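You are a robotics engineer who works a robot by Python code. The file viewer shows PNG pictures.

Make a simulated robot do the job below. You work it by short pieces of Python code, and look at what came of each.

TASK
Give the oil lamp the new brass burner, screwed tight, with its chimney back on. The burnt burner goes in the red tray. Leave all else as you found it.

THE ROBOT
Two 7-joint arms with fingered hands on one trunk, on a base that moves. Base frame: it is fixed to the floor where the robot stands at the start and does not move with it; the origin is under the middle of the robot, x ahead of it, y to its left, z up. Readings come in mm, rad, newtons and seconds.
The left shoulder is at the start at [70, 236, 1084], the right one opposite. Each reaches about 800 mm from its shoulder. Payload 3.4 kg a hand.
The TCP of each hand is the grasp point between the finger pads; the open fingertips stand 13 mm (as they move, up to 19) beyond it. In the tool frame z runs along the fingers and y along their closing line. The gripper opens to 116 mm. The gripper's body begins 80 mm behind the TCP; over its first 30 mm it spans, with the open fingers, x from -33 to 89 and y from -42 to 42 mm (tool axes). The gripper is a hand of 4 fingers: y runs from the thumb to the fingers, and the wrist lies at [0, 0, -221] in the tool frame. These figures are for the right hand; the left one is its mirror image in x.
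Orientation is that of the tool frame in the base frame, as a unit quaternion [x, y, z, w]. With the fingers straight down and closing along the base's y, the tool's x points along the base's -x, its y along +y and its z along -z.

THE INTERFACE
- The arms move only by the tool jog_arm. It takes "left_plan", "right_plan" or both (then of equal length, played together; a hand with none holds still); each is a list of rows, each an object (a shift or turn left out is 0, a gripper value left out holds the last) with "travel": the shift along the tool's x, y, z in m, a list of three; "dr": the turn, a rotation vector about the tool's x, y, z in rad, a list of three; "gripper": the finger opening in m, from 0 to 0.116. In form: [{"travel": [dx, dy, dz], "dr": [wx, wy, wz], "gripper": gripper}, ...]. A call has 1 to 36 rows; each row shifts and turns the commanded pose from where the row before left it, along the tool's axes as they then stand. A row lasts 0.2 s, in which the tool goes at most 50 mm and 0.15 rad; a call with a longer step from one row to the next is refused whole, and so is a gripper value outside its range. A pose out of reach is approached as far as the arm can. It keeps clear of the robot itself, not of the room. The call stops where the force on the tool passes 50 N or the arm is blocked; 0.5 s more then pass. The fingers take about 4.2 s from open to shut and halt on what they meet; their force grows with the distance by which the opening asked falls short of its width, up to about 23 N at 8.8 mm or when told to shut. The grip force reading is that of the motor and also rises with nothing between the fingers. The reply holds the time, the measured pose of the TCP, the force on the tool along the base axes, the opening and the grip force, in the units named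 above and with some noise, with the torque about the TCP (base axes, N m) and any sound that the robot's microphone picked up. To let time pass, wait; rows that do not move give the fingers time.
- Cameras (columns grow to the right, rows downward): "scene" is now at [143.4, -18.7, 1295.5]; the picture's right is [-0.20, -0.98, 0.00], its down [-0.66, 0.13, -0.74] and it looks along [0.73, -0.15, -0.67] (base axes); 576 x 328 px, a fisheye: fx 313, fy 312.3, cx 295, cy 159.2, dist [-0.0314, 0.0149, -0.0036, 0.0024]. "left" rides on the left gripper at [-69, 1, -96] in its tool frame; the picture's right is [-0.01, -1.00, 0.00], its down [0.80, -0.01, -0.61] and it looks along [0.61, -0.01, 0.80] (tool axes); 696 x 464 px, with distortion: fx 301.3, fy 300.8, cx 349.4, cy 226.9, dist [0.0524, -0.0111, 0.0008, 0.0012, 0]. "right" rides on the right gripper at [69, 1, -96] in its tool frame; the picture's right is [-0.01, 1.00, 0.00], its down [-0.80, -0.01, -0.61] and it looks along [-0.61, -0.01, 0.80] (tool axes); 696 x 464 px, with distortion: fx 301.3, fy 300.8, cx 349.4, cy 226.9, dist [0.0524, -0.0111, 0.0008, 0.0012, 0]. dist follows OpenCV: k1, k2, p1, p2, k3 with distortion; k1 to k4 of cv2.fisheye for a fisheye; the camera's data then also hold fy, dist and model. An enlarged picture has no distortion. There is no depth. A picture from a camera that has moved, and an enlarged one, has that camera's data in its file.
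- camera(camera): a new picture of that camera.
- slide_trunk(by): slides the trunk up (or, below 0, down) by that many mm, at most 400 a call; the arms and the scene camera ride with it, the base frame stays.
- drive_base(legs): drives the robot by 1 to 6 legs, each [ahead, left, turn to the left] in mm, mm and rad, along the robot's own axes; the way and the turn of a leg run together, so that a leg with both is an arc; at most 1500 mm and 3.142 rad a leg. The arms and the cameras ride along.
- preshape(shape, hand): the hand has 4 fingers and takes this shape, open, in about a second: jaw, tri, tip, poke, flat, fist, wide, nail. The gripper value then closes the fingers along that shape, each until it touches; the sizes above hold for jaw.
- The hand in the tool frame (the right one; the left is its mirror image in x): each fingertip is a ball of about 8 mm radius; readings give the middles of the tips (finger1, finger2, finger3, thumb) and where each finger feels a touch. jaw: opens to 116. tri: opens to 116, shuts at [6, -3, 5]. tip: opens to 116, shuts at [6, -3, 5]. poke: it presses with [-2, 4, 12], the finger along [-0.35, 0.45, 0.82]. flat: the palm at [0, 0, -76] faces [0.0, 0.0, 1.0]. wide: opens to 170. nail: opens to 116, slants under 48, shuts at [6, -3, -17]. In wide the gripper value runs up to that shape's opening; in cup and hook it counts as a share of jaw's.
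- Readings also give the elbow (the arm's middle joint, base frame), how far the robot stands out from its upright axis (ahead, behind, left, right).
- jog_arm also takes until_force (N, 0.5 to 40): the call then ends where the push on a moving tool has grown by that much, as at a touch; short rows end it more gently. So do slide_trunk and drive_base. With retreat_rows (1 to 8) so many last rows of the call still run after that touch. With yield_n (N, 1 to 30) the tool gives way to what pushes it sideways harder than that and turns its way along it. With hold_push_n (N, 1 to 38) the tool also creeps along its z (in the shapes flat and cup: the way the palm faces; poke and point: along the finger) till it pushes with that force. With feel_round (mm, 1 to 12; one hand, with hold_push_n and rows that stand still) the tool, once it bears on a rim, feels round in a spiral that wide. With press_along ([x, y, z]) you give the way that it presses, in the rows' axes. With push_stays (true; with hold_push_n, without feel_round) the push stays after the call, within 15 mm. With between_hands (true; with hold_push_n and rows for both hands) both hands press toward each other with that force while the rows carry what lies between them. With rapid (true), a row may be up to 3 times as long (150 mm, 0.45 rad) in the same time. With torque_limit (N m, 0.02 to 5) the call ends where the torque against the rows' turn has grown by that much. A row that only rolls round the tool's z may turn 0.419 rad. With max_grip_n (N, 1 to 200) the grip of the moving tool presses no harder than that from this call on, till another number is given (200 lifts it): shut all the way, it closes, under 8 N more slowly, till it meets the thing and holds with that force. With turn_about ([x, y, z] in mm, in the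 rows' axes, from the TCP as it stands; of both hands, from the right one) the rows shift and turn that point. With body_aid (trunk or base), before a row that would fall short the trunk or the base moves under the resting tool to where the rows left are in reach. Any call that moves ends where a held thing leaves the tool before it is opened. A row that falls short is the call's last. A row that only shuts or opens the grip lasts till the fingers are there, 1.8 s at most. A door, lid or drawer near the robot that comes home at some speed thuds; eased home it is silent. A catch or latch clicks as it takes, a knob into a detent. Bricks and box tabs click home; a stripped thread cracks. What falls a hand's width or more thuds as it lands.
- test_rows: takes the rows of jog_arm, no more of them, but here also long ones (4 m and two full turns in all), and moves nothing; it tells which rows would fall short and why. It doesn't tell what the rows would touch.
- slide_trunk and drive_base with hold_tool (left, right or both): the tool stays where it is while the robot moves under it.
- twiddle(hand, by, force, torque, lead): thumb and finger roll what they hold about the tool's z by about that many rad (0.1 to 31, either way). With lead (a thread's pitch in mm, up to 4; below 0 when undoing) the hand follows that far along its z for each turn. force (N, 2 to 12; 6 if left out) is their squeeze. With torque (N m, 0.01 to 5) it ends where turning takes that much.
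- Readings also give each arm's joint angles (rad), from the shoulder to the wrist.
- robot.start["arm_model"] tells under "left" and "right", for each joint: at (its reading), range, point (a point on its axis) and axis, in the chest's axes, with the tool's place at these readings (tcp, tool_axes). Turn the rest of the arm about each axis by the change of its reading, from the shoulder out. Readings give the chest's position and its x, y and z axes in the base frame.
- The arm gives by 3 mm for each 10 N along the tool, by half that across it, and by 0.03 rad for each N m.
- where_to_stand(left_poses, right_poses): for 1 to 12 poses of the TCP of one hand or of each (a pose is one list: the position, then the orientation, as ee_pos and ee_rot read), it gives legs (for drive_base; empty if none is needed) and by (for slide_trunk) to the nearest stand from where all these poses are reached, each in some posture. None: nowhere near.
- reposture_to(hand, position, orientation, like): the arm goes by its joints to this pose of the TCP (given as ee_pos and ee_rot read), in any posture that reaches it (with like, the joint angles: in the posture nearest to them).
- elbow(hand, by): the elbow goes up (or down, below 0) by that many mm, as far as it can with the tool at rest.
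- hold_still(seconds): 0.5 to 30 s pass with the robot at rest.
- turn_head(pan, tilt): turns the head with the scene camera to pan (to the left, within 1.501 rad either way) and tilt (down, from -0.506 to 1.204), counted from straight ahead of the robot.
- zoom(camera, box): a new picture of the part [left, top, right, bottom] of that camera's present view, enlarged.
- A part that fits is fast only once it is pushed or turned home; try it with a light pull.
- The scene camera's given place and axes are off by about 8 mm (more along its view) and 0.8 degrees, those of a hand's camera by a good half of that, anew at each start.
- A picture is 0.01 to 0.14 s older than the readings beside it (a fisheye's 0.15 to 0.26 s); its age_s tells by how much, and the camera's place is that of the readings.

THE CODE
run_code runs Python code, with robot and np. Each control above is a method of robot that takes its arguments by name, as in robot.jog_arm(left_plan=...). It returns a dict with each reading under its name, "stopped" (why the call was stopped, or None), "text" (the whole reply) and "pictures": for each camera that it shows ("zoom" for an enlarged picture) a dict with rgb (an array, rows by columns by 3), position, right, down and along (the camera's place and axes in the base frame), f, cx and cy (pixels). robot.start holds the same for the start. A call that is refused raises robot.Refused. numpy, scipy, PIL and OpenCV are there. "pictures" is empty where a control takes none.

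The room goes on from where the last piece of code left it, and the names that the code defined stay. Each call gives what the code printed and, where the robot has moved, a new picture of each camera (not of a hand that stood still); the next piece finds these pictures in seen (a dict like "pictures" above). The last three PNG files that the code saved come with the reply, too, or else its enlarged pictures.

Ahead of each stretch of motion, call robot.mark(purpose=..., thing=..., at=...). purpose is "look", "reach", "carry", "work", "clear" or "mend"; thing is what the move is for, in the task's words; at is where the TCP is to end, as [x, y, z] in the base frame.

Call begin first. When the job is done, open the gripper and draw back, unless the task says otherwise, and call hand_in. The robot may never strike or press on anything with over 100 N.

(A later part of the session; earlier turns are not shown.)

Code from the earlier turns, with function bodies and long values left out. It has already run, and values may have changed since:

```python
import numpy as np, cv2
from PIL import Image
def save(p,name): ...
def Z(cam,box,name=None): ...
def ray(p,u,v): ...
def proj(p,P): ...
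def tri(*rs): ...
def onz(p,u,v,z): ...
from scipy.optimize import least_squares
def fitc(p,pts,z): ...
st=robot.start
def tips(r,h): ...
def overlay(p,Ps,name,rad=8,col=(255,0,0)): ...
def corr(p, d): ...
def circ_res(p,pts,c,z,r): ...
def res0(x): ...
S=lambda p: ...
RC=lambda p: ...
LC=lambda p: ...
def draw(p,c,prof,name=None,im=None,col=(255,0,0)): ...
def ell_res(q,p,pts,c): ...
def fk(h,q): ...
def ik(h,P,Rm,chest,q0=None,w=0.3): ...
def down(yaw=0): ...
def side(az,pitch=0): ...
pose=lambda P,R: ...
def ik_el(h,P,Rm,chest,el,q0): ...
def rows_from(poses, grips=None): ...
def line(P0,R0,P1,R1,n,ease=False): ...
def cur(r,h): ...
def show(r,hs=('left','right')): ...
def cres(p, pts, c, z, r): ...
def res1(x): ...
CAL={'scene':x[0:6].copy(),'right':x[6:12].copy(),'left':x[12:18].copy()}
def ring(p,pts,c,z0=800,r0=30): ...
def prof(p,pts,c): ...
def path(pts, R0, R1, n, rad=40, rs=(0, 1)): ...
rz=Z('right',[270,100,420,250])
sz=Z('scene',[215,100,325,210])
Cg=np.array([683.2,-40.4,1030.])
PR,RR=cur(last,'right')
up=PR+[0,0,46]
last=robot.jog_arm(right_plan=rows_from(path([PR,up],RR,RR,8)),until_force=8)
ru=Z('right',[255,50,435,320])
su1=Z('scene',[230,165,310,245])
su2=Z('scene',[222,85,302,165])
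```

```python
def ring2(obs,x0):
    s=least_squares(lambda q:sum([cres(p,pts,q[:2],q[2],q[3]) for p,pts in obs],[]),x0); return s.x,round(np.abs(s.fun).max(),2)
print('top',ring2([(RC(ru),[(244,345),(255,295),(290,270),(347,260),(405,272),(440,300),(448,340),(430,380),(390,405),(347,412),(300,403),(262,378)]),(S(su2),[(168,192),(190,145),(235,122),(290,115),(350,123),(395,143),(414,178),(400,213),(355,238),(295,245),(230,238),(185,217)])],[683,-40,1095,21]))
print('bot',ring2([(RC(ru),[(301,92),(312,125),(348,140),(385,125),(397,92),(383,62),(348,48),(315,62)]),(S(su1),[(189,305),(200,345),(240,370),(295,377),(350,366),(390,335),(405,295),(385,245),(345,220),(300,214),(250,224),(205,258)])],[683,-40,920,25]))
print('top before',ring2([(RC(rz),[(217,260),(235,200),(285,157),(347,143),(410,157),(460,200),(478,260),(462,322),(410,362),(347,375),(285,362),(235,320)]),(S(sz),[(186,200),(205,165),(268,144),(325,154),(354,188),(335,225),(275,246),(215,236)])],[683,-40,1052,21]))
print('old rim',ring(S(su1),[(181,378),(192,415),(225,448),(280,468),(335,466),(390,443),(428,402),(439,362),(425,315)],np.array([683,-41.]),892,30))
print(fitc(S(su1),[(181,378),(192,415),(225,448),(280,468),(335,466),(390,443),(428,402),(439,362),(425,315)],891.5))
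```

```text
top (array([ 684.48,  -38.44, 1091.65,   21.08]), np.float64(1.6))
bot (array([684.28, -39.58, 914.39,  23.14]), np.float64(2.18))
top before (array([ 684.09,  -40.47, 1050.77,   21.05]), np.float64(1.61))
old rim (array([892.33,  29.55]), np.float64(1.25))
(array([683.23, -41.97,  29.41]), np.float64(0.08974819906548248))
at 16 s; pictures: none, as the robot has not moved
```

```python
PR,RR=cur(last,'right')
park=np.array([748.,-165,903.5])
rp=path([PR,[748,-165,1080],park+[0,0,10]],RR,RR,14,rad=50)
print(robot.test_rows(right_plan=rows_from(rp))['text'])
robot.mark(purpose='carry',thing='chimney',at=[float(v) for v in park])
last=robot.jog_arm(right_plan=rows_from(rp)); show(last,['right'])
if not last['stopped']:
    last=robot.jog_arm(right_plan=[{'travel':[0,0,0.002]}]*8,until_force=2.0); print(last['text'])
sU=Z('scene',[270,130,380,260],'a.png')
```

```text
every row is in reach
right fingertips at the last pose, as now bent (base frame): [[730.0, -148.0, 909.0], [768.0, -149.0, 910.0], [768.0, -182.0, 909.0], [730.0, -181.0, 910.0]]
stopped: None t 19.5
right pos [750.1, -164.9, 913.6] rot [0.002, 1.0, 0.0, -0.001] F [0.9, -0.2, -1.4] T [0.0, 0.0, -0.01] open 22.3 grip 13.5 q [1.92, 0.597, -1.901, 1.489, -1.274, 1.471, 2.4]
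time_s: 21.8
left_ee_pos: [677.4, -39.9, 814.7]
left_ee_rot: [0.16, 0.688, -0.159, 0.69]
left_ft_force: [-0.8, 1.1, -0.4]
left_torque: [0.01, -0.03, -0.11]
left_opening: 86.6
left_grip_force: 22.7
left_shape: jaw
left_fingertips: [[-19.5, 52.9, 5.0], [19.5, 49.7, 4.5], [18.6, -48.1, 4.6], [-19.4, -50.3, 5.0]]
left_touch: [[-16.9, 49.3, 3.9], [16.4, 45.4, 2.7], [16.4, -43.8, 5.3], [-17.2, -47.1, 6.0]]
left_joint angles: [0.079, 0.419, -1.042, 1.953, 1.911, 0.635, -0.084]
left_elbow: [326.9, 324.8, 826.8]
right_ee_pos: [747.8, -164.4, 896.7]
right_ee_rot: [0.002, 1.0, 0.0, -0.001]
right_ft_force: [0.2, -1.0, 0.0]
right_torque: [-0.01, 0.01, 0.02]
right_opening: 22.2
right_grip_force: 13.8
right_shape: jaw
right_fingertips: [[18.8, 17.5, 3.3], [-18.8, 16.0, 3.9], [-19.0, -16.1, 4.4], [18.8, -16.6, 3.6]]
right_touch: [[15.8, 13.4, 3.5], [-14.6, 13.6, 3.5], [-15.6, -12.9, 4.6], [15.1, -13.7, 3.0]]
right_joint angles: [1.895, 0.602, -1.911, 1.506, -1.293, 1.44, 2.412]
right_elbow: [524.3, -370.2, 1148.2]
right joints allow a turn about the tool's z of: [0.698, -5.411]
trunk travel left (down, up): [-590.0, 350.0]
robot x, y, heading: [223.1, -4.7, -0.006]
stands out: [576.0, 263.0, 393.0, 443.0]
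chest position: [224.4, -1.2, 1083.3]
chest axes: [[1.0, -0.0041, -0.0024], [0.0041, 1.0, 0.0004], [0.0024, -0.0004, 1.0]]
head pan, tilt: [-0.199, 0.731]
at 22 s; pictures: scene, right, left, a.png
```

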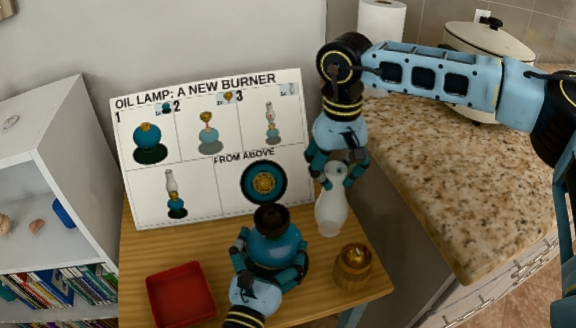

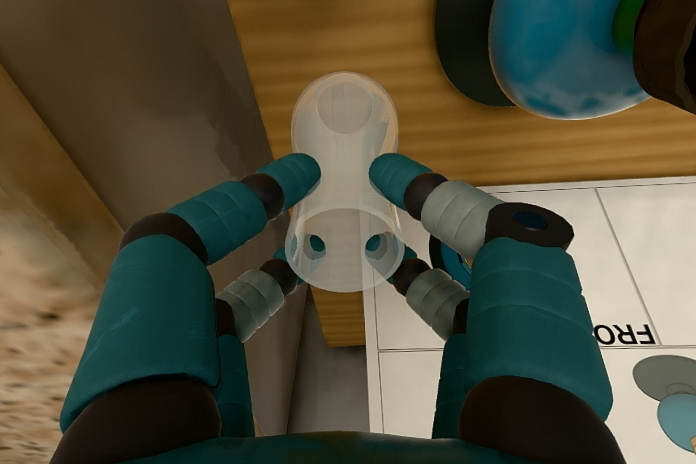

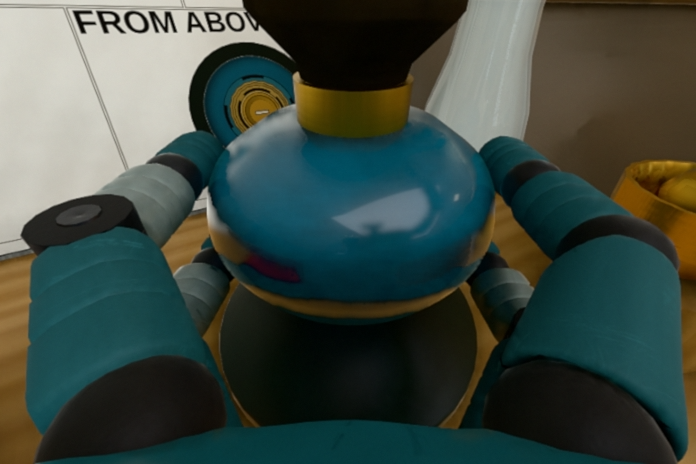

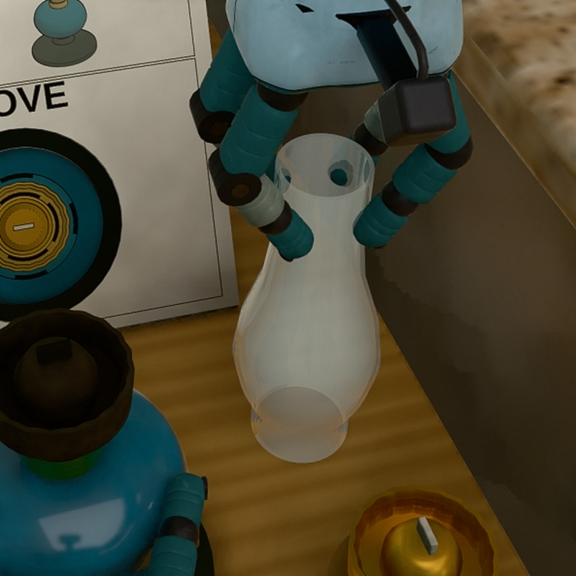

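```python
last=robot.jog_arm(right_plan=[{'travel':[0,0,0.0015]}]*8,until_force=2.0); show(last,['right']); print(last['text'][:200])
sU=Z('scene',[270,130,380,260],'a.png')
```

```text
stopped: stopped in row 3 (right hand): the force on the tool changed by as much as was asked; the commanded pose now lies on the row's line, as far along as the tool got t 22.9
right pos [748.7, -167.1, 896.1] rot [0.002, 1.0, 0.0, -0.001] F [0.3, -0.4, 1.2] T [0.06, 0.0, 0.01] open 22.2 grip 14.3 q [1.895, 0.604, -1.911, 1.504, -1.293, 1.442, 2.409]
time_s: 22.9
left_ee_pos: [677.4, -39.9, 814.7]
left_ee_rot: [0.161, 0.687, -0.16, 0.69]
left_ft_force: [-0.5, 0.7, 0.1]
left_torque: [0.01, -0.04, -0.11]
left_opening: 86.6
left_grip_force: 22.6
left
at 23 s; pictures: scene, a.png
```

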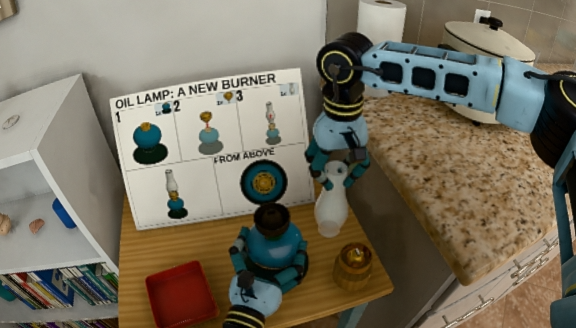

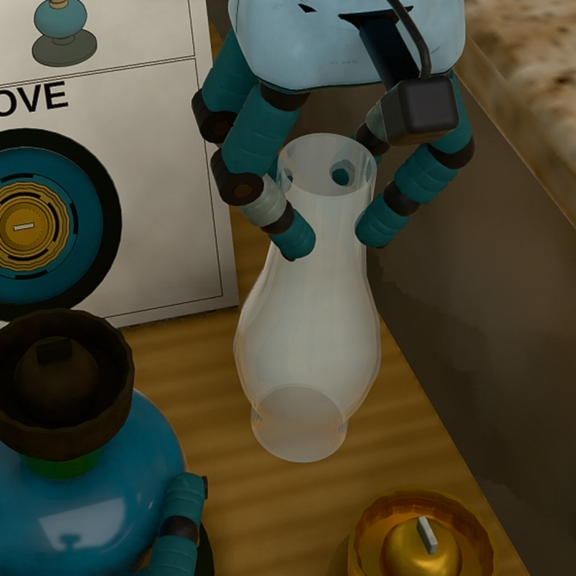

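```python
PR,RR=cur(last,'right'); Cpark=PR.copy()
robot.mark(purpose='clear',thing='chimney',at=[float(v) for v in PR+[0,0,45]])
last=robot.jog_arm(right_plan=[{'gripper':0.030},{'gripper':0.040},{'gripper':0.050}]); show(last,['right'])
L=np.array([683.3,-41.2]); ob=np.r_[L,918]
rp=path([PR,PR+[0,0,52],np.r_[L,948],ob],RR,down(0),13,rad=[20,28])
robot.mark(purpose='reach',thing='burnt burner',at=[float(v) for v in np.r_[L,889]])
last=robot.jog_arm(right_plan=rows_from(rp,[55,60,65,70,72]+[None]*8)); show(last)
rz=Z('right',[265,100,425,270]); draw(RC(rz),L,[(892,29.6)],'a.png'); sz=Z('scene',[215,140,375,260],'b.png')
```

```text
stopped: None t 25.0
right pos [747.3, -166.7, 896.9] rot [0.002, 1.0, 0.0, -0.001] F [-0.8, 0.5, -0.5] T [0.0, 0.01, 0.03] open 50.0 grip 0.0 q [1.894, 0.602, -1.911, 1.499, -1.295, 1.442, 2.407]
stopped: None t 28.3
left pos [677.4, -39.9, 814.8] rot [0.16, 0.688, -0.159, 0.69] F [-1.0, -0.7, 0.8] T [-0.01, -0.01, -0.07] open 86.6 grip 22.7 q [0.079, 0.419, -1.042, 1.953, 1.911, 0.635, -0.084]
right pos [682.2, -41.0, 919.6] rot [-0.002, 1.0, 0.001, -0.001] F [-0.3, -0.2, 0.6] T [0.02, -0.01, -0.03] open 70.2 grip 0.1 q [1.937, 0.368, -1.827, 1.628, -1.236, 1.438, 2.756]
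at 28 s; pictures: scene, right, left, a.png, b.png
```

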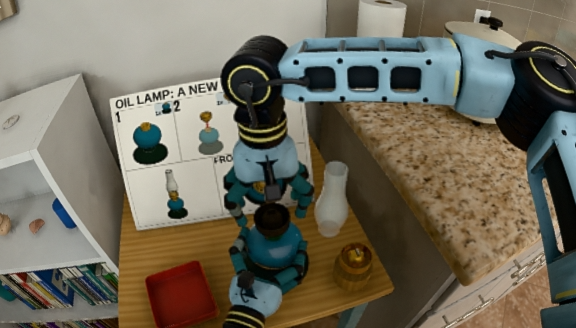

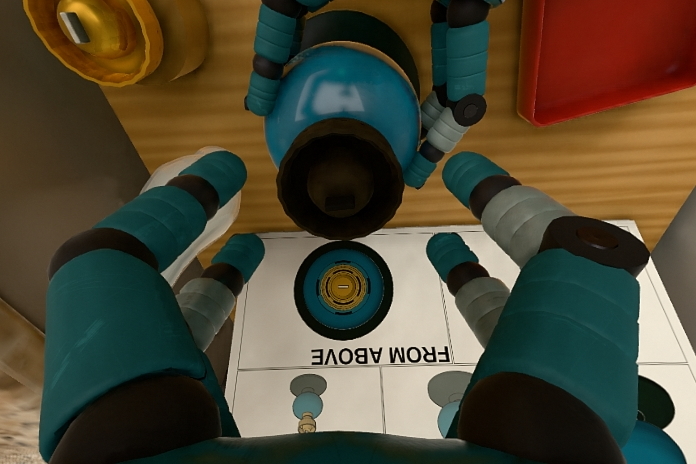

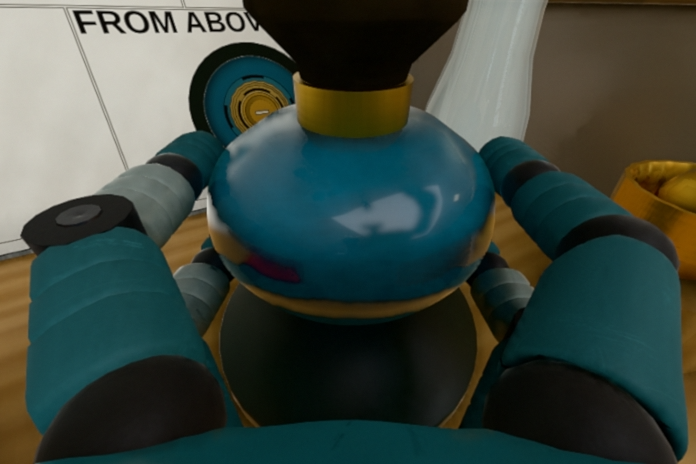

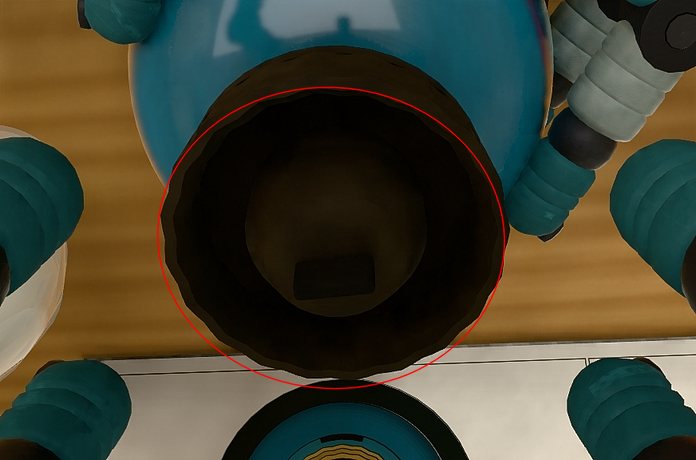

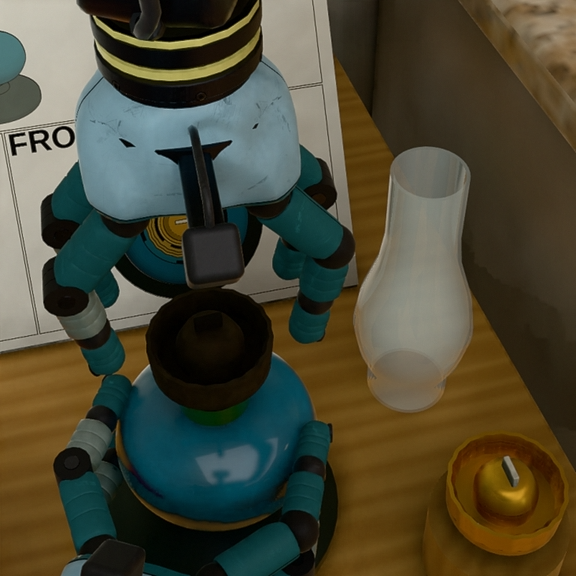

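```python
TC={}
for h in ('left','right'):
    q=corr(st['pictures'][h],CAL[h]); P,R=cur(st,h)
    TC[h]=dict(position=R.inv().apply(q['position']-P),right=R.inv().apply(q['right']),down=R.inv().apply(q['down']),along=R.inv().apply(q['along']))
def intool(p,h): q=dict(p); q.update(TC[h]); return q
print(TC['right']['position'])
pts=[(162,235),(175,170),(215,122),(275,95),(335,88),(400,98),(455,130),(492,180),(506,235),(490,298),(450,343),(395,372),(335,379),(265,365),(210,330),(175,285)]
print(ring2([(intool(rz,'right'),pts)],[0,0,28,29.6]))
s=least_squares(lambda q:cres(intool(rz,'right'),pts,q[:2],q[2],29.5),[0,0,28]); print(s.x)
PR,RR=cur(last,'right'); print(PR+RR.apply(s.x)); print(RR.inv().apply(rz['position']-PR))
print('chimney top in tool',least_squares(lambda q:cres(intool(ru,'right'),[(244,345),(255,295),(290,270),(347,260),(405,272),(440,300),(448,340),(430,380),(390,405),(347,412),(300,403),(262,378)],q[:2],q[2],20.8),[0,0,-14]).x)
```

```text
[ 70.03   2.47 -95.65]
(array([ 70.03,   2.47, -95.65,  -0.  ]), np.float64(0.0))
[-3.3  -2.5  28.21]
[685.45 -43.43 891.38]
[ 69.48   1.36 -93.46]
chimney top in tool [ -0.64   0.15 -16.69]
at 28 s; pictures: none, as the robot has not moved
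```

```python
PR,RR=cur(last,'right'); G=PR+RR.apply([-2.6,-2.4,31.2])
robot.mark(purpose='reach',thing='burnt burner',at=[float(v) for v in G])
rows=rows_from(path([PR,G],RR,RR,5),[None,None,None,66,62])+[{'gripper':0.030},{},{}]
last=robot.jog_arm(right_plan=rows,max_grip_n=200); print(last['text'])
```

```text
time_s: 31.4
left_ee_pos: [677.5, -39.9, 814.8]
left_ee_rot: [0.16, 0.688, -0.16, 0.689]
left_ft_force: [-1.1, -0.1, 0.2]
left_mean force: [-0.87, -0.3, -0.16]
left_torque: [0.01, -0.02, -0.09]
left_opening: 86.6
left_grip_force: 22.8
left_shape: jaw
left_fingertips: [[-19.5, 52.9, 5.0], [19.5, 49.7, 4.5], [18.6, -48.1, 4.6], [-19.4, -50.3, 5.0]]
left_touch: [[-16.8, 48.8, 3.0], [15.9, 45.5, 2.7], [16.0, -43.8, 5.2], [-18.3, -46.9, 5.8]]
left_joint angles: [0.079, 0.419, -1.042, 1.953, 1.909, 0.635, -0.084]
left_elbow: [326.9, 324.8, 826.8]
right_ee_pos: [685.4, -41.9, 887.3]
right_ee_rot: [-0.003, 1.0, 0.001, -0.001]
right_ft_force: [0.8, -1.8, -0.1]
right_mean force: [0.39, -1.41, -0.17]
right_torque: [0.01, 0.05, 0.1]
right_opening: 41.3
right_grip_force: 22.9
right_shape: jaw
right_fingertips: [[19.4, 29.4, 3.5], [-19.2, 25.4, 3.8], [-18.3, -25.9, 3.4], [19.5, -27.7, 3.4]]
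right_touch: [[17.0, 23.9, 4.5], [-15.5, 20.8, 3.6], [-14.9, -22.9, 3.6], [16.2, -24.6, 3.4]]
right_joint angles: [1.885, 0.367, -1.864, 1.63, -1.283, 1.382, 2.754]
right_elbow: [544.5, -309.0, 1158.1]
right joints allow a turn about the tool's z of: [0.698, -5.76]
trunk travel left (down, up): [-590.0, 350.0]
robot x, y, heading: [223.1, -4.7, -0.006]
stands out: [510.0, 263.0, 393.0, 377.0]
chest position: [224.7, -1.2, 1083.3]
chest axes: [[1.0, -0.0041, -0.0027], [0.0041, 1.0, 0.0004], [0.0027, -0.0004, 1.0]]
head pan, tilt: [-0.199, 0.731]
at 31 s; pictures: scene, right
```

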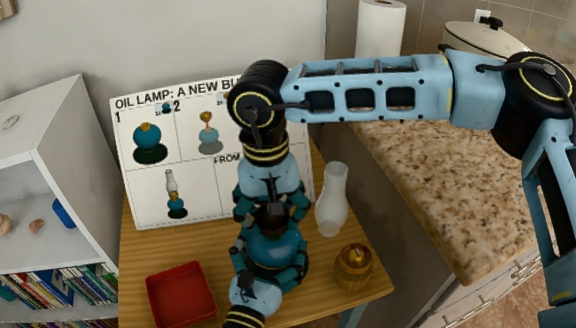

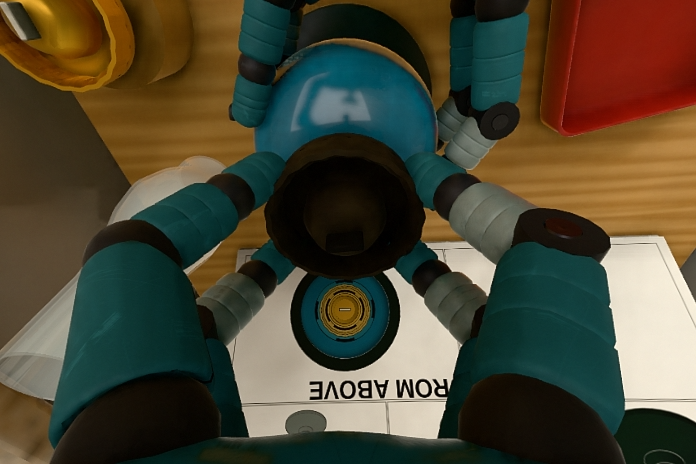

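```python
rS=last; Bseat=cur(last,'right')[0]
lseat=Z('left',[255,0,465,150]); gz=Z('right',[255,115,440,295])
robot.mark(purpose='work',thing='burnt burner',at=[float(v) for v in Bseat+[0,0,1]])
def screw_rows(steps,pitch): return [{'travel':[0,0,float(a*pitch/(2*np.pi)/1000)],'dr':[0,0,float(a)]} for a in steps]
last=robot.jog_arm(right_plan=screw_rows([-0.06,-0.12,-0.2,-0.28,-0.3,-0.3,-0.3],3),turn_about=[1.8,0.3,0],torque_limit=1.5); print(last['text'])
l_=Z('left',[255,0,465,150]); Image.fromarray(np.hstack([lseat['rgb'],l_['rgb']]).astype(np.uint8)).save('a.png')
```

```text
time_s: 33.5
left_ee_pos: [677.4, -39.9, 814.8]
left_ee_rot: [0.16, 0.688, -0.159, 0.69]
left_ft_force: [-0.4, -1.0, -0.1]
left_torque: [-0.01, -0.02, -0.08]
left_opening: 86.6
left_grip_force: 23.4
left_shape: jaw
left_fingertips: [[-19.5, 52.9, 5.0], [19.5, 49.7, 4.5], [18.6, -48.1, 4.6], [-19.4, -50.3, 5.0]]
left_touch: [[-17.2, 48.9, 3.4], [16.2, 45.1, 3.4], [15.8, -44.0, 5.2], [-17.5, -46.7, 6.3]]
left_joint angles: [0.08, 0.417, -1.042, 1.951, 1.909, 0.635, -0.082]
left_elbow: [326.9, 324.8, 826.8]
right_ee_pos: [683.4, -40.1, 887.3]
right_ee_rot: [-0.703, 0.711, -0.001, -0.001]
right_ft_force: [-2.5, 0.2, 0.7]
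right_torque: [-0.05, 0.07, -0.05]
right_opening: 41.2
right_grip_force: 23.1
right_shape: jaw
right_fingertips: [[19.4, 29.4, 3.5], [-19.2, 25.4, 3.8], [-18.8, -25.3, 3.3], [19.5, -28.5, 3.6]]
right_touch: [[16.6, 24.9, 4.8], [-14.8, 21.8, 2.6], [-14.8, -22.2, 2.4], [17.3, -24.6, 4.5]]
right_joint angles: [1.806, 0.377, -1.768, 1.632, -1.361, 1.454, 1.227]
right_elbow: [549.2, -311.3, 1138.8]
right joints allow a turn about the tool's z of: [2.094, -4.189]
trunk travel left (down, up): [-590.0, 350.0]
robot x, y, heading: [223.1, -4.7, -0.006]
stands out: [524.0, 263.0, 393.0, 376.0]
chest position: [224.0, -1.0, 1083.6]
chest axes: [[1.0, -0.0041, -0.0021], [0.0041, 1.0, 0.0001], [0.0021, -0.0002, 1.0]]
head pan, tilt: [-0.199, 0.731]
at 34 s; pictures: scene, right, left, a.png
```

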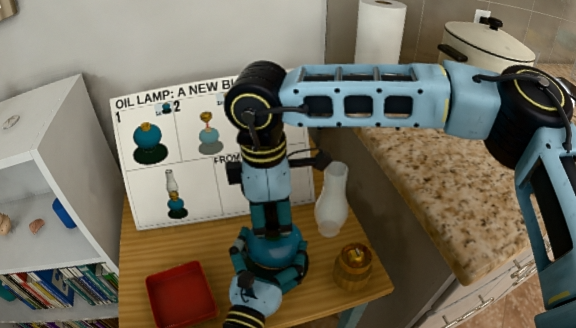

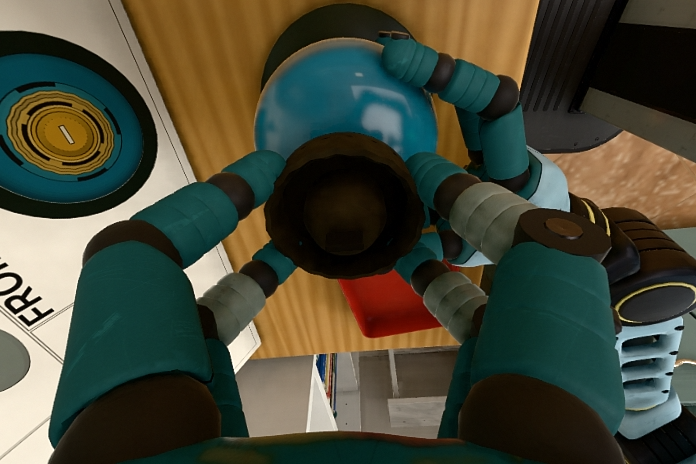

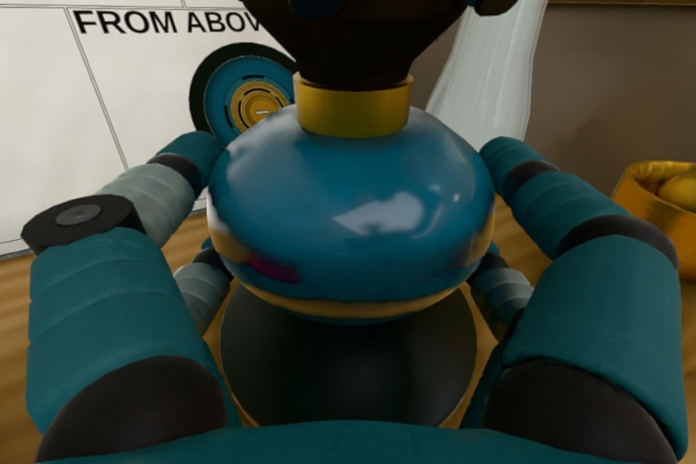

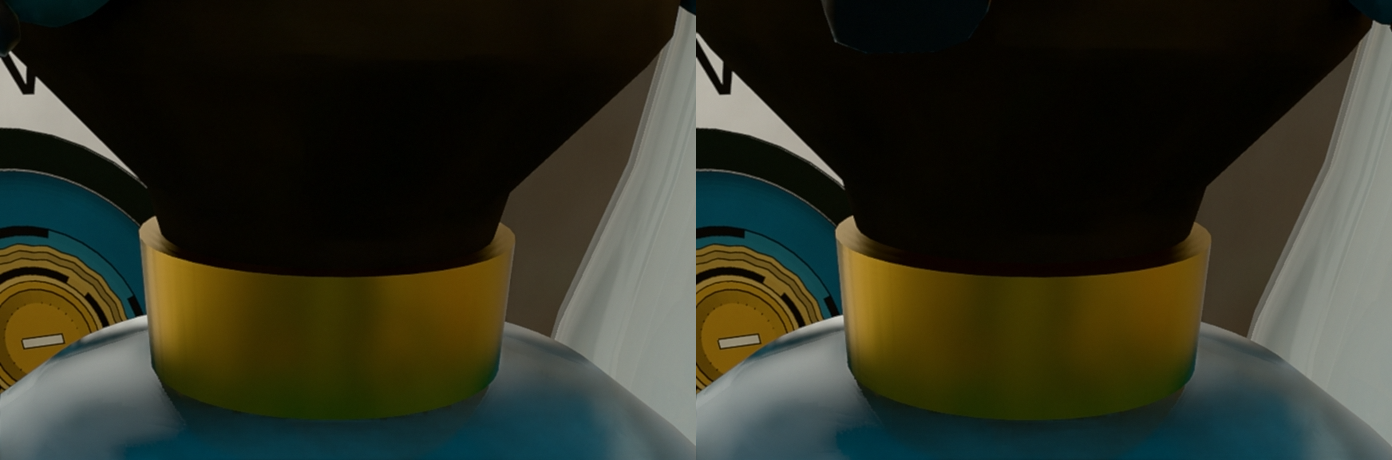

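```python
robot.mark(purpose='work',thing='burnt burner',at=[float(v) for v in Bseat+[0,0,3]])
last=robot.jog_arm(right_plan=screw_rows([-0.2,-0.33]+[-0.38]*8+[-0.33,-0.2],3)+[{},{}],turn_about=[1.8,0.3,0],torque_limit=1.5); print(last['text'])
l_=Z('left',[255,0,465,150]); Image.fromarray(np.hstack([lseat['rgb'],l_['rgb']]).astype(np.uint8)).save('a.png')
```

```text
time_s: 37.0
left_ee_pos: [677.6, -40.0, 814.8]
left_ee_rot: [0.158, 0.689, -0.158, 0.69]
left_ft_force: [-1.5, -0.4, 0.6]
left_mean force: [-1.04, -0.12, -0.11]
left_torque: [-0.01, -0.05, -0.05]
left_opening: 86.6
left_grip_force: 22.2
left_shape: jaw
left_fingertips: [[-19.5, 52.9, 5.0], [19.5, 49.7, 4.5], [18.6, -48.1, 4.6], [-19.4, -50.3, 5.0]]
left_touch: [[-17.2, 49.5, 3.7], [16.2, 44.0, 2.5], [15.9, -43.9, 5.2], [-17.4, -46.6, 6.5]]
left_joint angles: [0.077, 0.417, -1.042, 1.953, 1.908, 0.637, -0.084]
left_elbow: [326.9, 324.8, 826.8]
right_ee_pos: [686.5, -45.5, 888.1]
right_ee_rot: [0.306, 0.952, 0.002, 0.001]
right_ft_force: [1.3, -2.5, 0.2]
right_mean force: [1.82, -2.39, -0.45]
right_torque: [-0.04, 0.0, -0.03]
right_opening: 41.3
right_grip_force: 23.0
right_shape: jaw
right_fingertips: [[19.4, 29.4, 3.5], [-19.2, 25.4, 3.8], [-19.1, -25.3, 4.9], [18.9, -29.2, 3.6]]
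right_touch: [[16.9, 24.4, 4.3], [-15.3, 21.2, 3.9], [-15.5, -22.4, 4.5], [15.5, -24.7, 3.5]]
right_joint angles: [1.679, 0.41, -1.614, 1.642, -1.477, 1.559, -2.866]
right_elbow: [552.5, -321.2, 1110.2]
right joints allow a turn about the tool's z of: [5.934, 0.0]
trunk travel left (down, up): [-590.0, 350.0]
robot x, y, heading: [223.1, -4.7, -0.006]
stands out: [522.0, 263.0, 392.0, 379.0]
chest position: [226.8, -0.9, 1083.4]
chest axes: [[1.0, -0.0041, -0.0031], [0.0041, 1.0, 0.0005], [0.0031, -0.0005, 1.0]]
head pan, tilt: [-0.199, 0.731]
at 37 s; pictures: scene, right, left, a.png
```

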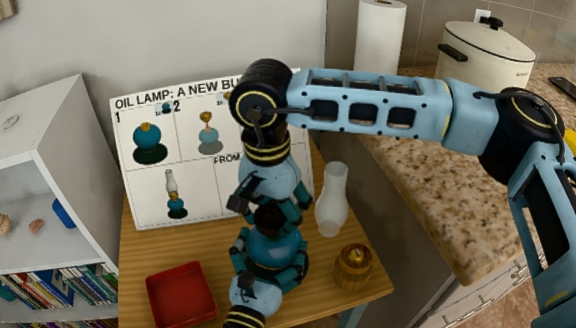

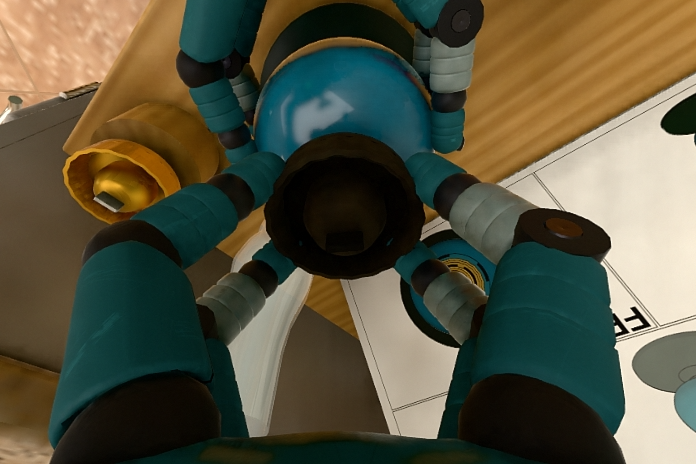

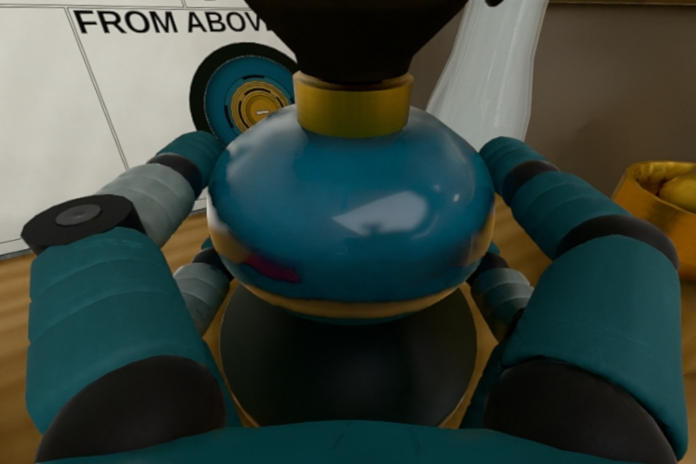

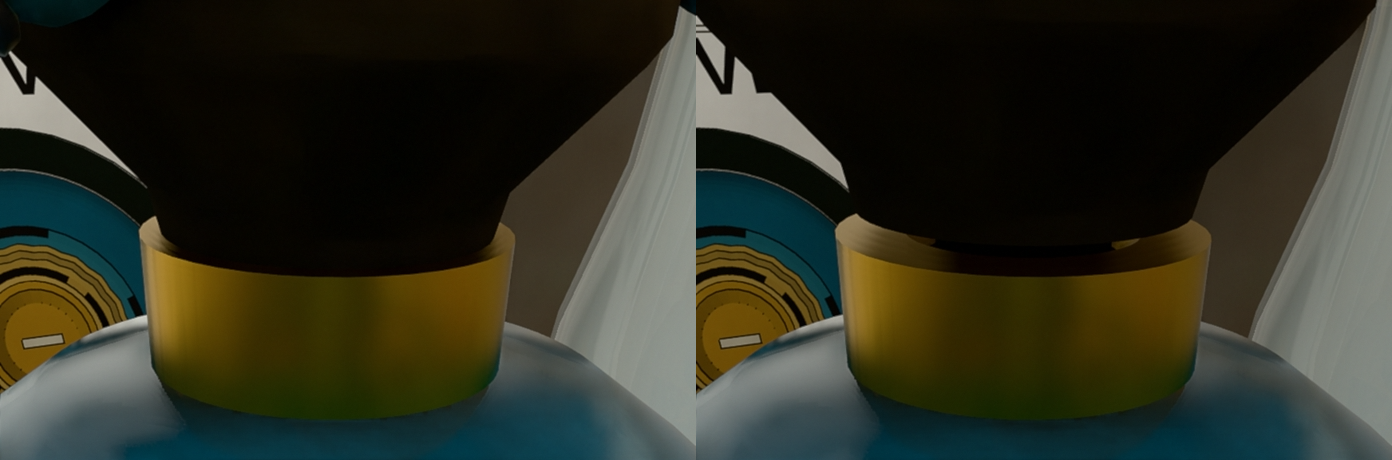

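```python
P1=cur(last,'right')[0]
robot.mark(purpose='work',thing='burnt burner',at=[float(v) for v in P1+[0,0,6]])
last=robot.jog_arm(right_plan=[{'travel':[0,0,-0.001]}]*6,until_force=4); show(last)
l_=Z('left',[255,0,465,150],'a.png')
```

```text
stopped: stopped in row 4 (right hand): the force on the tool changed by as much as was asked; the commanded pose now lies on the row's line, as far along as the tool got t 38.2
left pos [677.6, -40.0, 814.8] rot [0.159, 0.688, -0.159, 0.69] F [-1.3, -0.8, 0.0] T [0.0, 0.0, -0.02] open 86.6 grip 22.8 q [0.079, 0.417, -1.042, 1.951, 1.908, 0.637, -0.082]
right pos [686.6, -45.6, 888.1] rot [0.306, 0.952, 0.002, 0.0] F [0.4, 0.1, -0.3] T [0.0, 0.02, 0.01] open 41.3 grip 22.6 q [1.679, 0.41, -1.614, 1.641, -1.477, 1.557, -2.866]
at 38 s; pictures: scene, a.png
```

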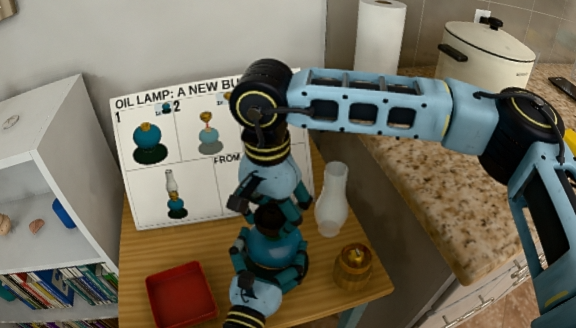

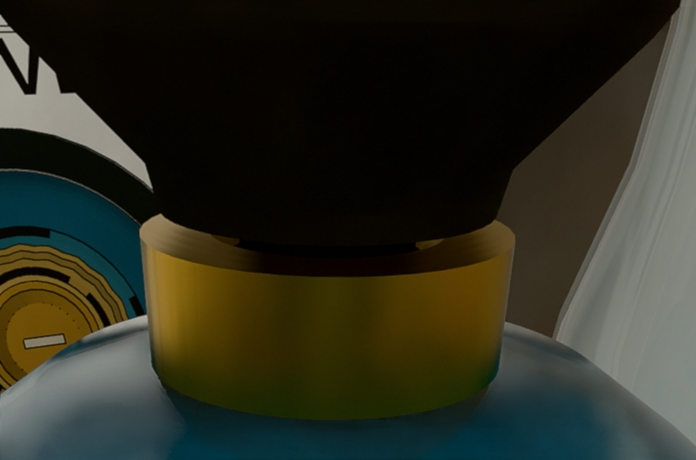

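```python
robot.mark(purpose='work',thing='burnt burner',at=[684.,-43.,889.])
steps=[0.2,0.36]+[0.41]*11+[0.33,0.2]
rows=[{'gripper':0.064}]+[{'dr':[0,0,a]} for a in steps]
rows[1]['travel']=[0.0015,0.0003,0]
rows[1]['dr']=[0,0,0.14]
rows+=[{'gripper':0.030},{},{}]
last=robot.jog_arm(right_plan=rows); print(last['text'])
gz2=Z('right',[255,115,440,295]); Image.fromarray((255*(np.hstack([gz['rgb'],gz2['rgb']])/255.)**0.6).astype(np.uint8)).save('a.png')
```

```text
time_s: 45.5
left_ee_pos: [677.6, -40.0, 814.8]
left_ee_rot: [0.16, 0.688, -0.16, 0.689]
left_ft_force: [-0.7, -1.9, 0.2]
left_mean force: [-0.5, -0.99, -0.15]
left_torque: [0.01, -0.04, -0.02]
left_opening: 86.6
left_grip_force: 22.8
left_shape: jaw
left_fingertips: [[-19.5, 52.9, 5.0], [19.5, 49.7, 4.5], [18.6, -48.1, 4.6], [-19.4, -50.3, 5.0]]
left_touch: [[-16.7, 49.4, 4.4], [16.1, 44.3, 3.1], [16.2, -43.9, 5.1], [-17.0, -46.8, 6.1]]
left_joint angles: [0.079, 0.417, -1.042, 1.955, 1.913, 0.637, -0.087]
left_elbow: [331.4, 322.7, 823.3]
right_ee_pos: [684.2, -42.7, 889.0]
right_ee_rot: [-0.062, 0.998, 0.0, 0.0]
right_ft_force: [0.0, -1.2, 0.0]
right_mean force: [-0.07, -0.47, -0.15]
right_torque: [0.04, 0.01, 0.05]
right_opening: 40.7
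right_grip_force: 22.5
right_shape: jaw
right_fingertips: [[19.0, 27.2, 2.9], [-18.4, 27.2, 4.3], [-18.9, -26.5, 4.0], [19.2, -28.0, 4.6]]
right_touch: [[15.7, 22.8, 3.9], [-17.4, 23.4, 4.3], [-15.6, -22.8, 4.4], [17.5, -23.2, 3.7]]
right_joint angles: [1.878, 0.374, -1.845, 1.639, -1.297, 1.398, 2.646]
right_elbow: [544.0, -312.7, 1155.7]
right joints allow a turn about the tool's z of: [0.349, -5.585]
trunk travel left (down, up): [-590.0, 350.0]
robot x, y, heading: [223.1, -4.7, -0.006]
stands out: [507.0, 263.0, 392.0, 377.0]
chest position: [226.2, -1.3, 1081.5]
chest axes: [[1.0, -0.0041, -0.0025], [0.0041, 1.0, 0.0003], [0.0025, -0.0003, 1.0]]
head pan, tilt: [-0.199, 0.731]
at 45 s; pictures: scene, right, left, a.png
```

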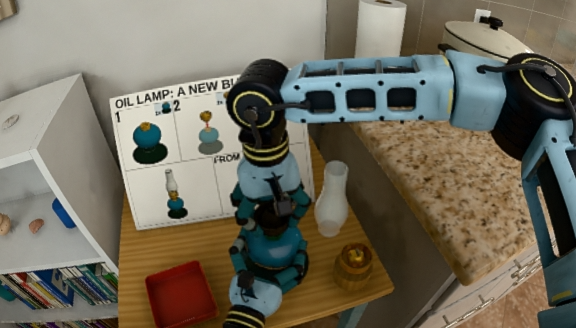

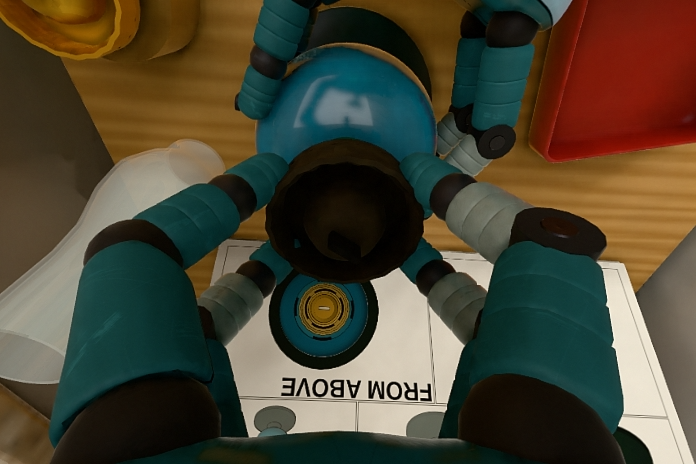

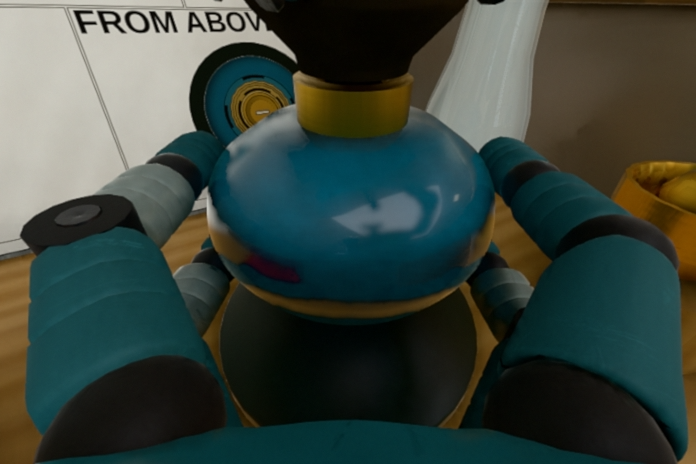

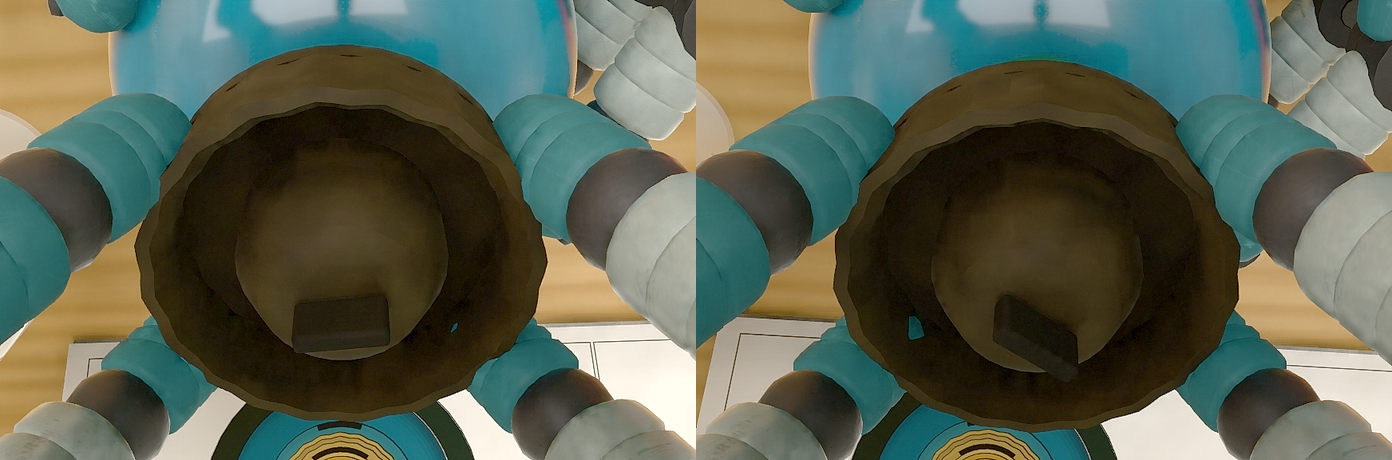

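```python
robot.mark(purpose='work',thing='burnt burner',at=[684.,-43.,892.])
last=robot.jog_arm(right_plan=screw_rows([-0.15,-0.3]+[-0.38]*12+[-0.32,-0.18],2.8),torque_limit=1.5); show(last)
l_a=Z('left',[255,0,465,150])
if not last['stopped']:
    robot.mark(purpose='carry',thing='burnt burner',at=[684.,-43.,902.])
    last=robot.jog_arm(right_plan=[{'travel':[0,0,-0.001]}]*2+[{'travel':[0,0,-0.002]}]*4,until_force=4); show(last)
l_=Z('left',[255,0,465,150]); Image.fromarray((255*(np.hstack([l_a['rgb'],l_['rgb']])/255.)**0.7).astype(np.uint8)).save('a.png')
```

```text
stopped: None t 49.5
left pos [677.7, -40.1, 814.8] rot [0.16, 0.688, -0.16, 0.689] F [0.1, 0.0, 0.0] T [0.02, -0.04, -0.01] open 86.6 grip 23.7 q [0.077, 0.417, -1.042, 1.951, 1.906, 0.637, -0.082]
right pos [683.7, -41.9, 890.8] rot [0.319, 0.948, 0.001, 0.001] F [-2.0, -3.2, -5.7] T [-0.03, -0.02, -0.02] open 40.7 grip 22.9 q [1.676, 0.403, -1.606, 1.642, -1.48, 1.569, -2.833]
stopped: stopped in row 4 (right hand): the force on the tool changed by as much as was asked; the commanded pose now lies on the row's line, as far along as the tool got t 50.7
left pos [677.7, -40.0, 814.8] rot [0.159, 0.689, -0.159, 0.689] F [-0.5, -1.3, -0.7] T [-0.05, -0.03, 0.01] open 86.6 grip 22.8 q [0.077, 0.417, -1.042, 1.951, 1.906, 0.637, -0.08]
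right pos [683.5, -41.9, 890.6] rot [0.319, 0.948, 0.001, 0.002] F [0.0, -1.1, -3.1] T [-0.03, 0.0, 0.03] open 40.7 grip 22.5 q [1.676, 0.407, -1.606, 1.646, -1.482, 1.567, -2.829]
at 51 s; pictures: scene, right, a.png
```

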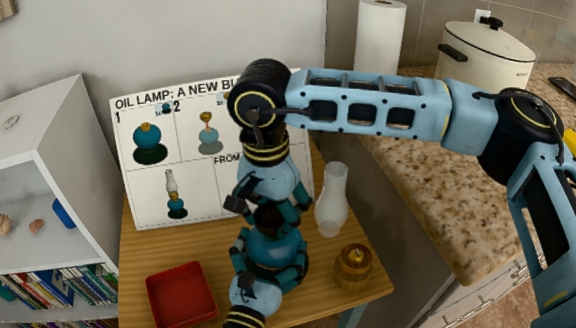

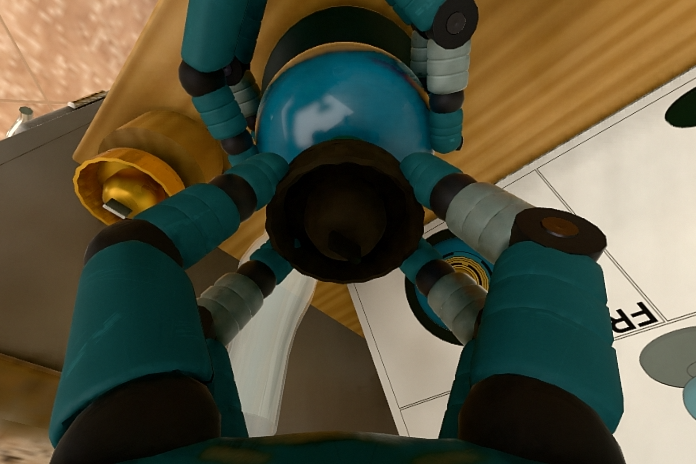

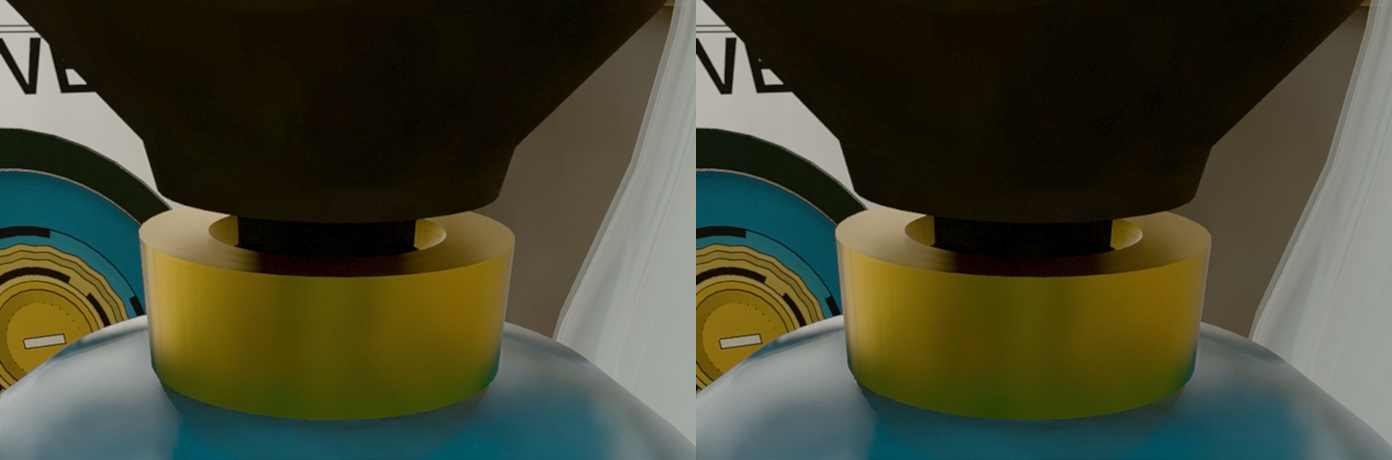

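```python
robot.mark(purpose='work',thing='burnt burner',at=[684.,-42.5,894.])
steps=[0.16,0.36]+[0.41]*11+[0.3,0.18]
rows=[{'gripper':0.064,'travel':[0,0,0.0006]}]+[{'dr':[0,0,a]} for a in steps]+[{'gripper':0.030},{}]
last=robot.jog_arm(right_plan=rows); show(last,['right']); print(last['right_fingertips']); Bg3=cur(last,'right')[0]
if not last['stopped']:
    last=robot.jog_arm(right_plan=screw_rows([-0.15,-0.3]+[-0.38]*12+[-0.32,-0.18],2.5),hold_push_n=2.5,press_along=[0,0,-1],torque_limit=1.5); print(last['text'])
l_=Z('left',[255,0,465,150]); Image.fromarray((255*(l_['rgb']/255.)**0.7).astype(np.uint8)).save('a.png')
```

```text
stopped: None t 56.8
right pos [684.4, -42.1, 890.3] rot [-0.063, 0.998, -0.001, 0.002] F [-0.7, -1.1, 0.2] T [0.0, -0.05, 0.03] open 42.2 grip 22.2 q [1.869, 0.374, -1.834, 1.641, -1.307, 1.403, 2.649]
[[19.0, 27.2, 2.9], [-19.4, 26.8, 3.5], [-18.8, -27.7, 3.8], [19.2, -28.0, 4.6]]
time_s: 60.7
left_ee_pos: [677.8, -39.9, 814.8]
left_ee_rot: [0.159, 0.688, -0.158, 0.69]
left_ft_force: [1.2, -0.5, 0.0]
left_torque: [0.01, 0.0, -0.01]
left_opening: 86.5
left_grip_force: 22.6
left_shape: jaw
left_fingertips: [[-19.5, 52.9, 5.0], [19.5, 49.7, 4.5], [18.6, -48.1, 4.6], [-19.4, -50.3, 5.0]]
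left_touch: [[-16.7, 48.4, 3.5], [15.5, 44.7, 3.3], [16.6, -44.2, 5.0], [-16.8, -47.1, 6.0]]
left_joint angles: [0.079, 0.415, -1.042, 1.95, 1.908, 0.637, -0.082]
left_elbow: [329.9, 322.8, 827.0]
right_ee_pos: [684.8, -41.4, 894.7]
right_ee_rot: [0.32, 0.947, 0.001, 0.001]
right_ft_force: [-0.4, -0.8, -0.9]
right_torque: [0.0, -0.04, 0.01]
right_opening: 41.2
right_grip_force: 22.8
right_shape: jaw
right_fingertips: [[19.0, 27.2, 2.9], [-19.4, 26.8, 3.5], [-18.8, -27.7, 3.8], [19.5, -27.2, 3.7]]
right_touch: [[17.2, 23.0, 4.7], [-15.8, 21.7, 2.5], [-17.3, -23.0, 4.2], [17.3, -22.9, 3.2]]
right_joint angles: [1.641, 0.401, -1.555, 1.639, -1.51, 1.606, -2.827]
right_elbow: [556.1, -317.3, 1104.8]
right joints allow a turn about the tool's z of: [5.76, -0.175]
trunk travel left (down, up): [-591.0, 349.0]
robot x, y, heading: [223.1, -4.7, -0.006]
stands out: [522.0, 263.0, 392.0, 376.0]
chest position: [225.7, -0.5, 1083.4]
chest axes: [[1.0, -0.0041, -0.0025], [0.0041, 1.0, 0.0002], [0.0025, -0.0002, 1.0]]
head pan, tilt: [-0.199, 0.731]
at 61 s; pictures: scene, right, a.png
```

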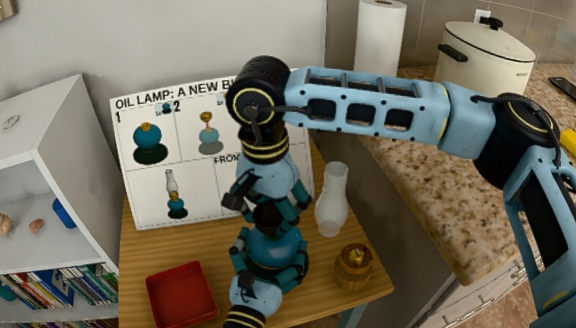

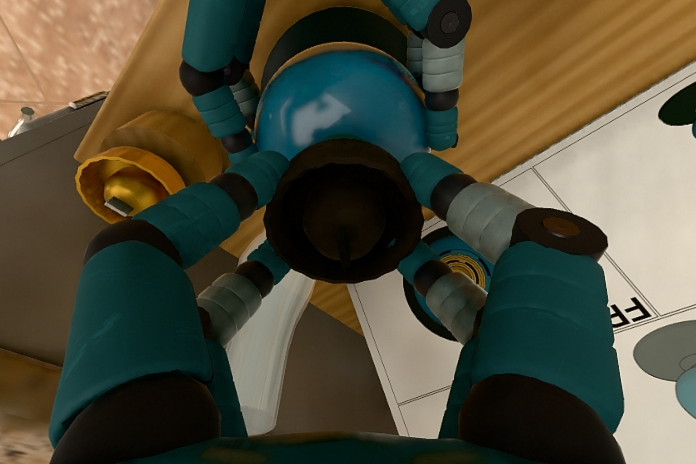

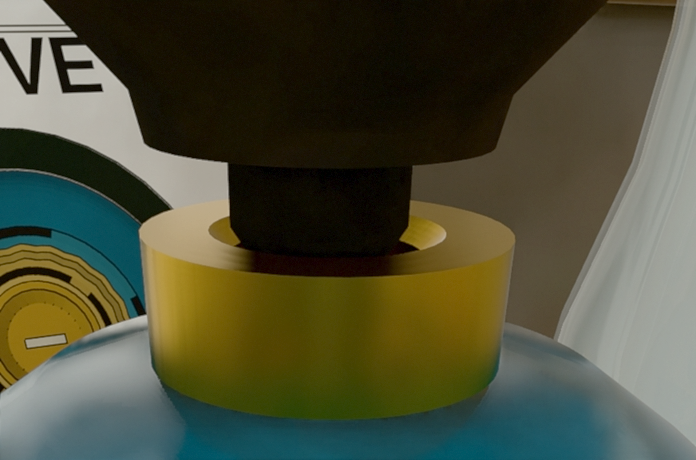

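```python
lfree=l_; rFree=last
PR,RR=cur(last,'right'); up=PR+[0,0,42]
robot.mark(purpose='carry',thing='burnt burner',at=[float(v) for v in up])
last=robot.jog_arm(right_plan=rows_from(path([PR,up],RR,RR,8)),until_force=5); show(last)
lup=Z('left',[255,0,465,150]); Image.fromarray((255*(lup['rgb']/255.)**0.7).astype(np.uint8)).save('a.png')
sT=Z('scene',[130,228,230,328],'b.png')
```

```text
stopped: None t 63.3
left pos [677.8, -39.8, 814.8] rot [0.159, 0.688, -0.159, 0.69] F [0.1, -1.1, -0.3] T [0.0, 0.01, 0.01] open 86.3 grip 23.4 q [0.079, 0.415, -1.042, 1.951, 1.909, 0.637, -0.084]
right pos [685.7, -41.3, 936.6] rot [0.32, 0.947, 0.001, 0.001] F [0.1, 0.3, -1.0] T [-0.02, -0.02, 0.01] open 41.2 grip 23.1 q [1.703, 0.387, -1.503, 1.602, -1.449, 1.682, -2.84]
at 63 s; pictures: scene, right, a.png, b.png
```

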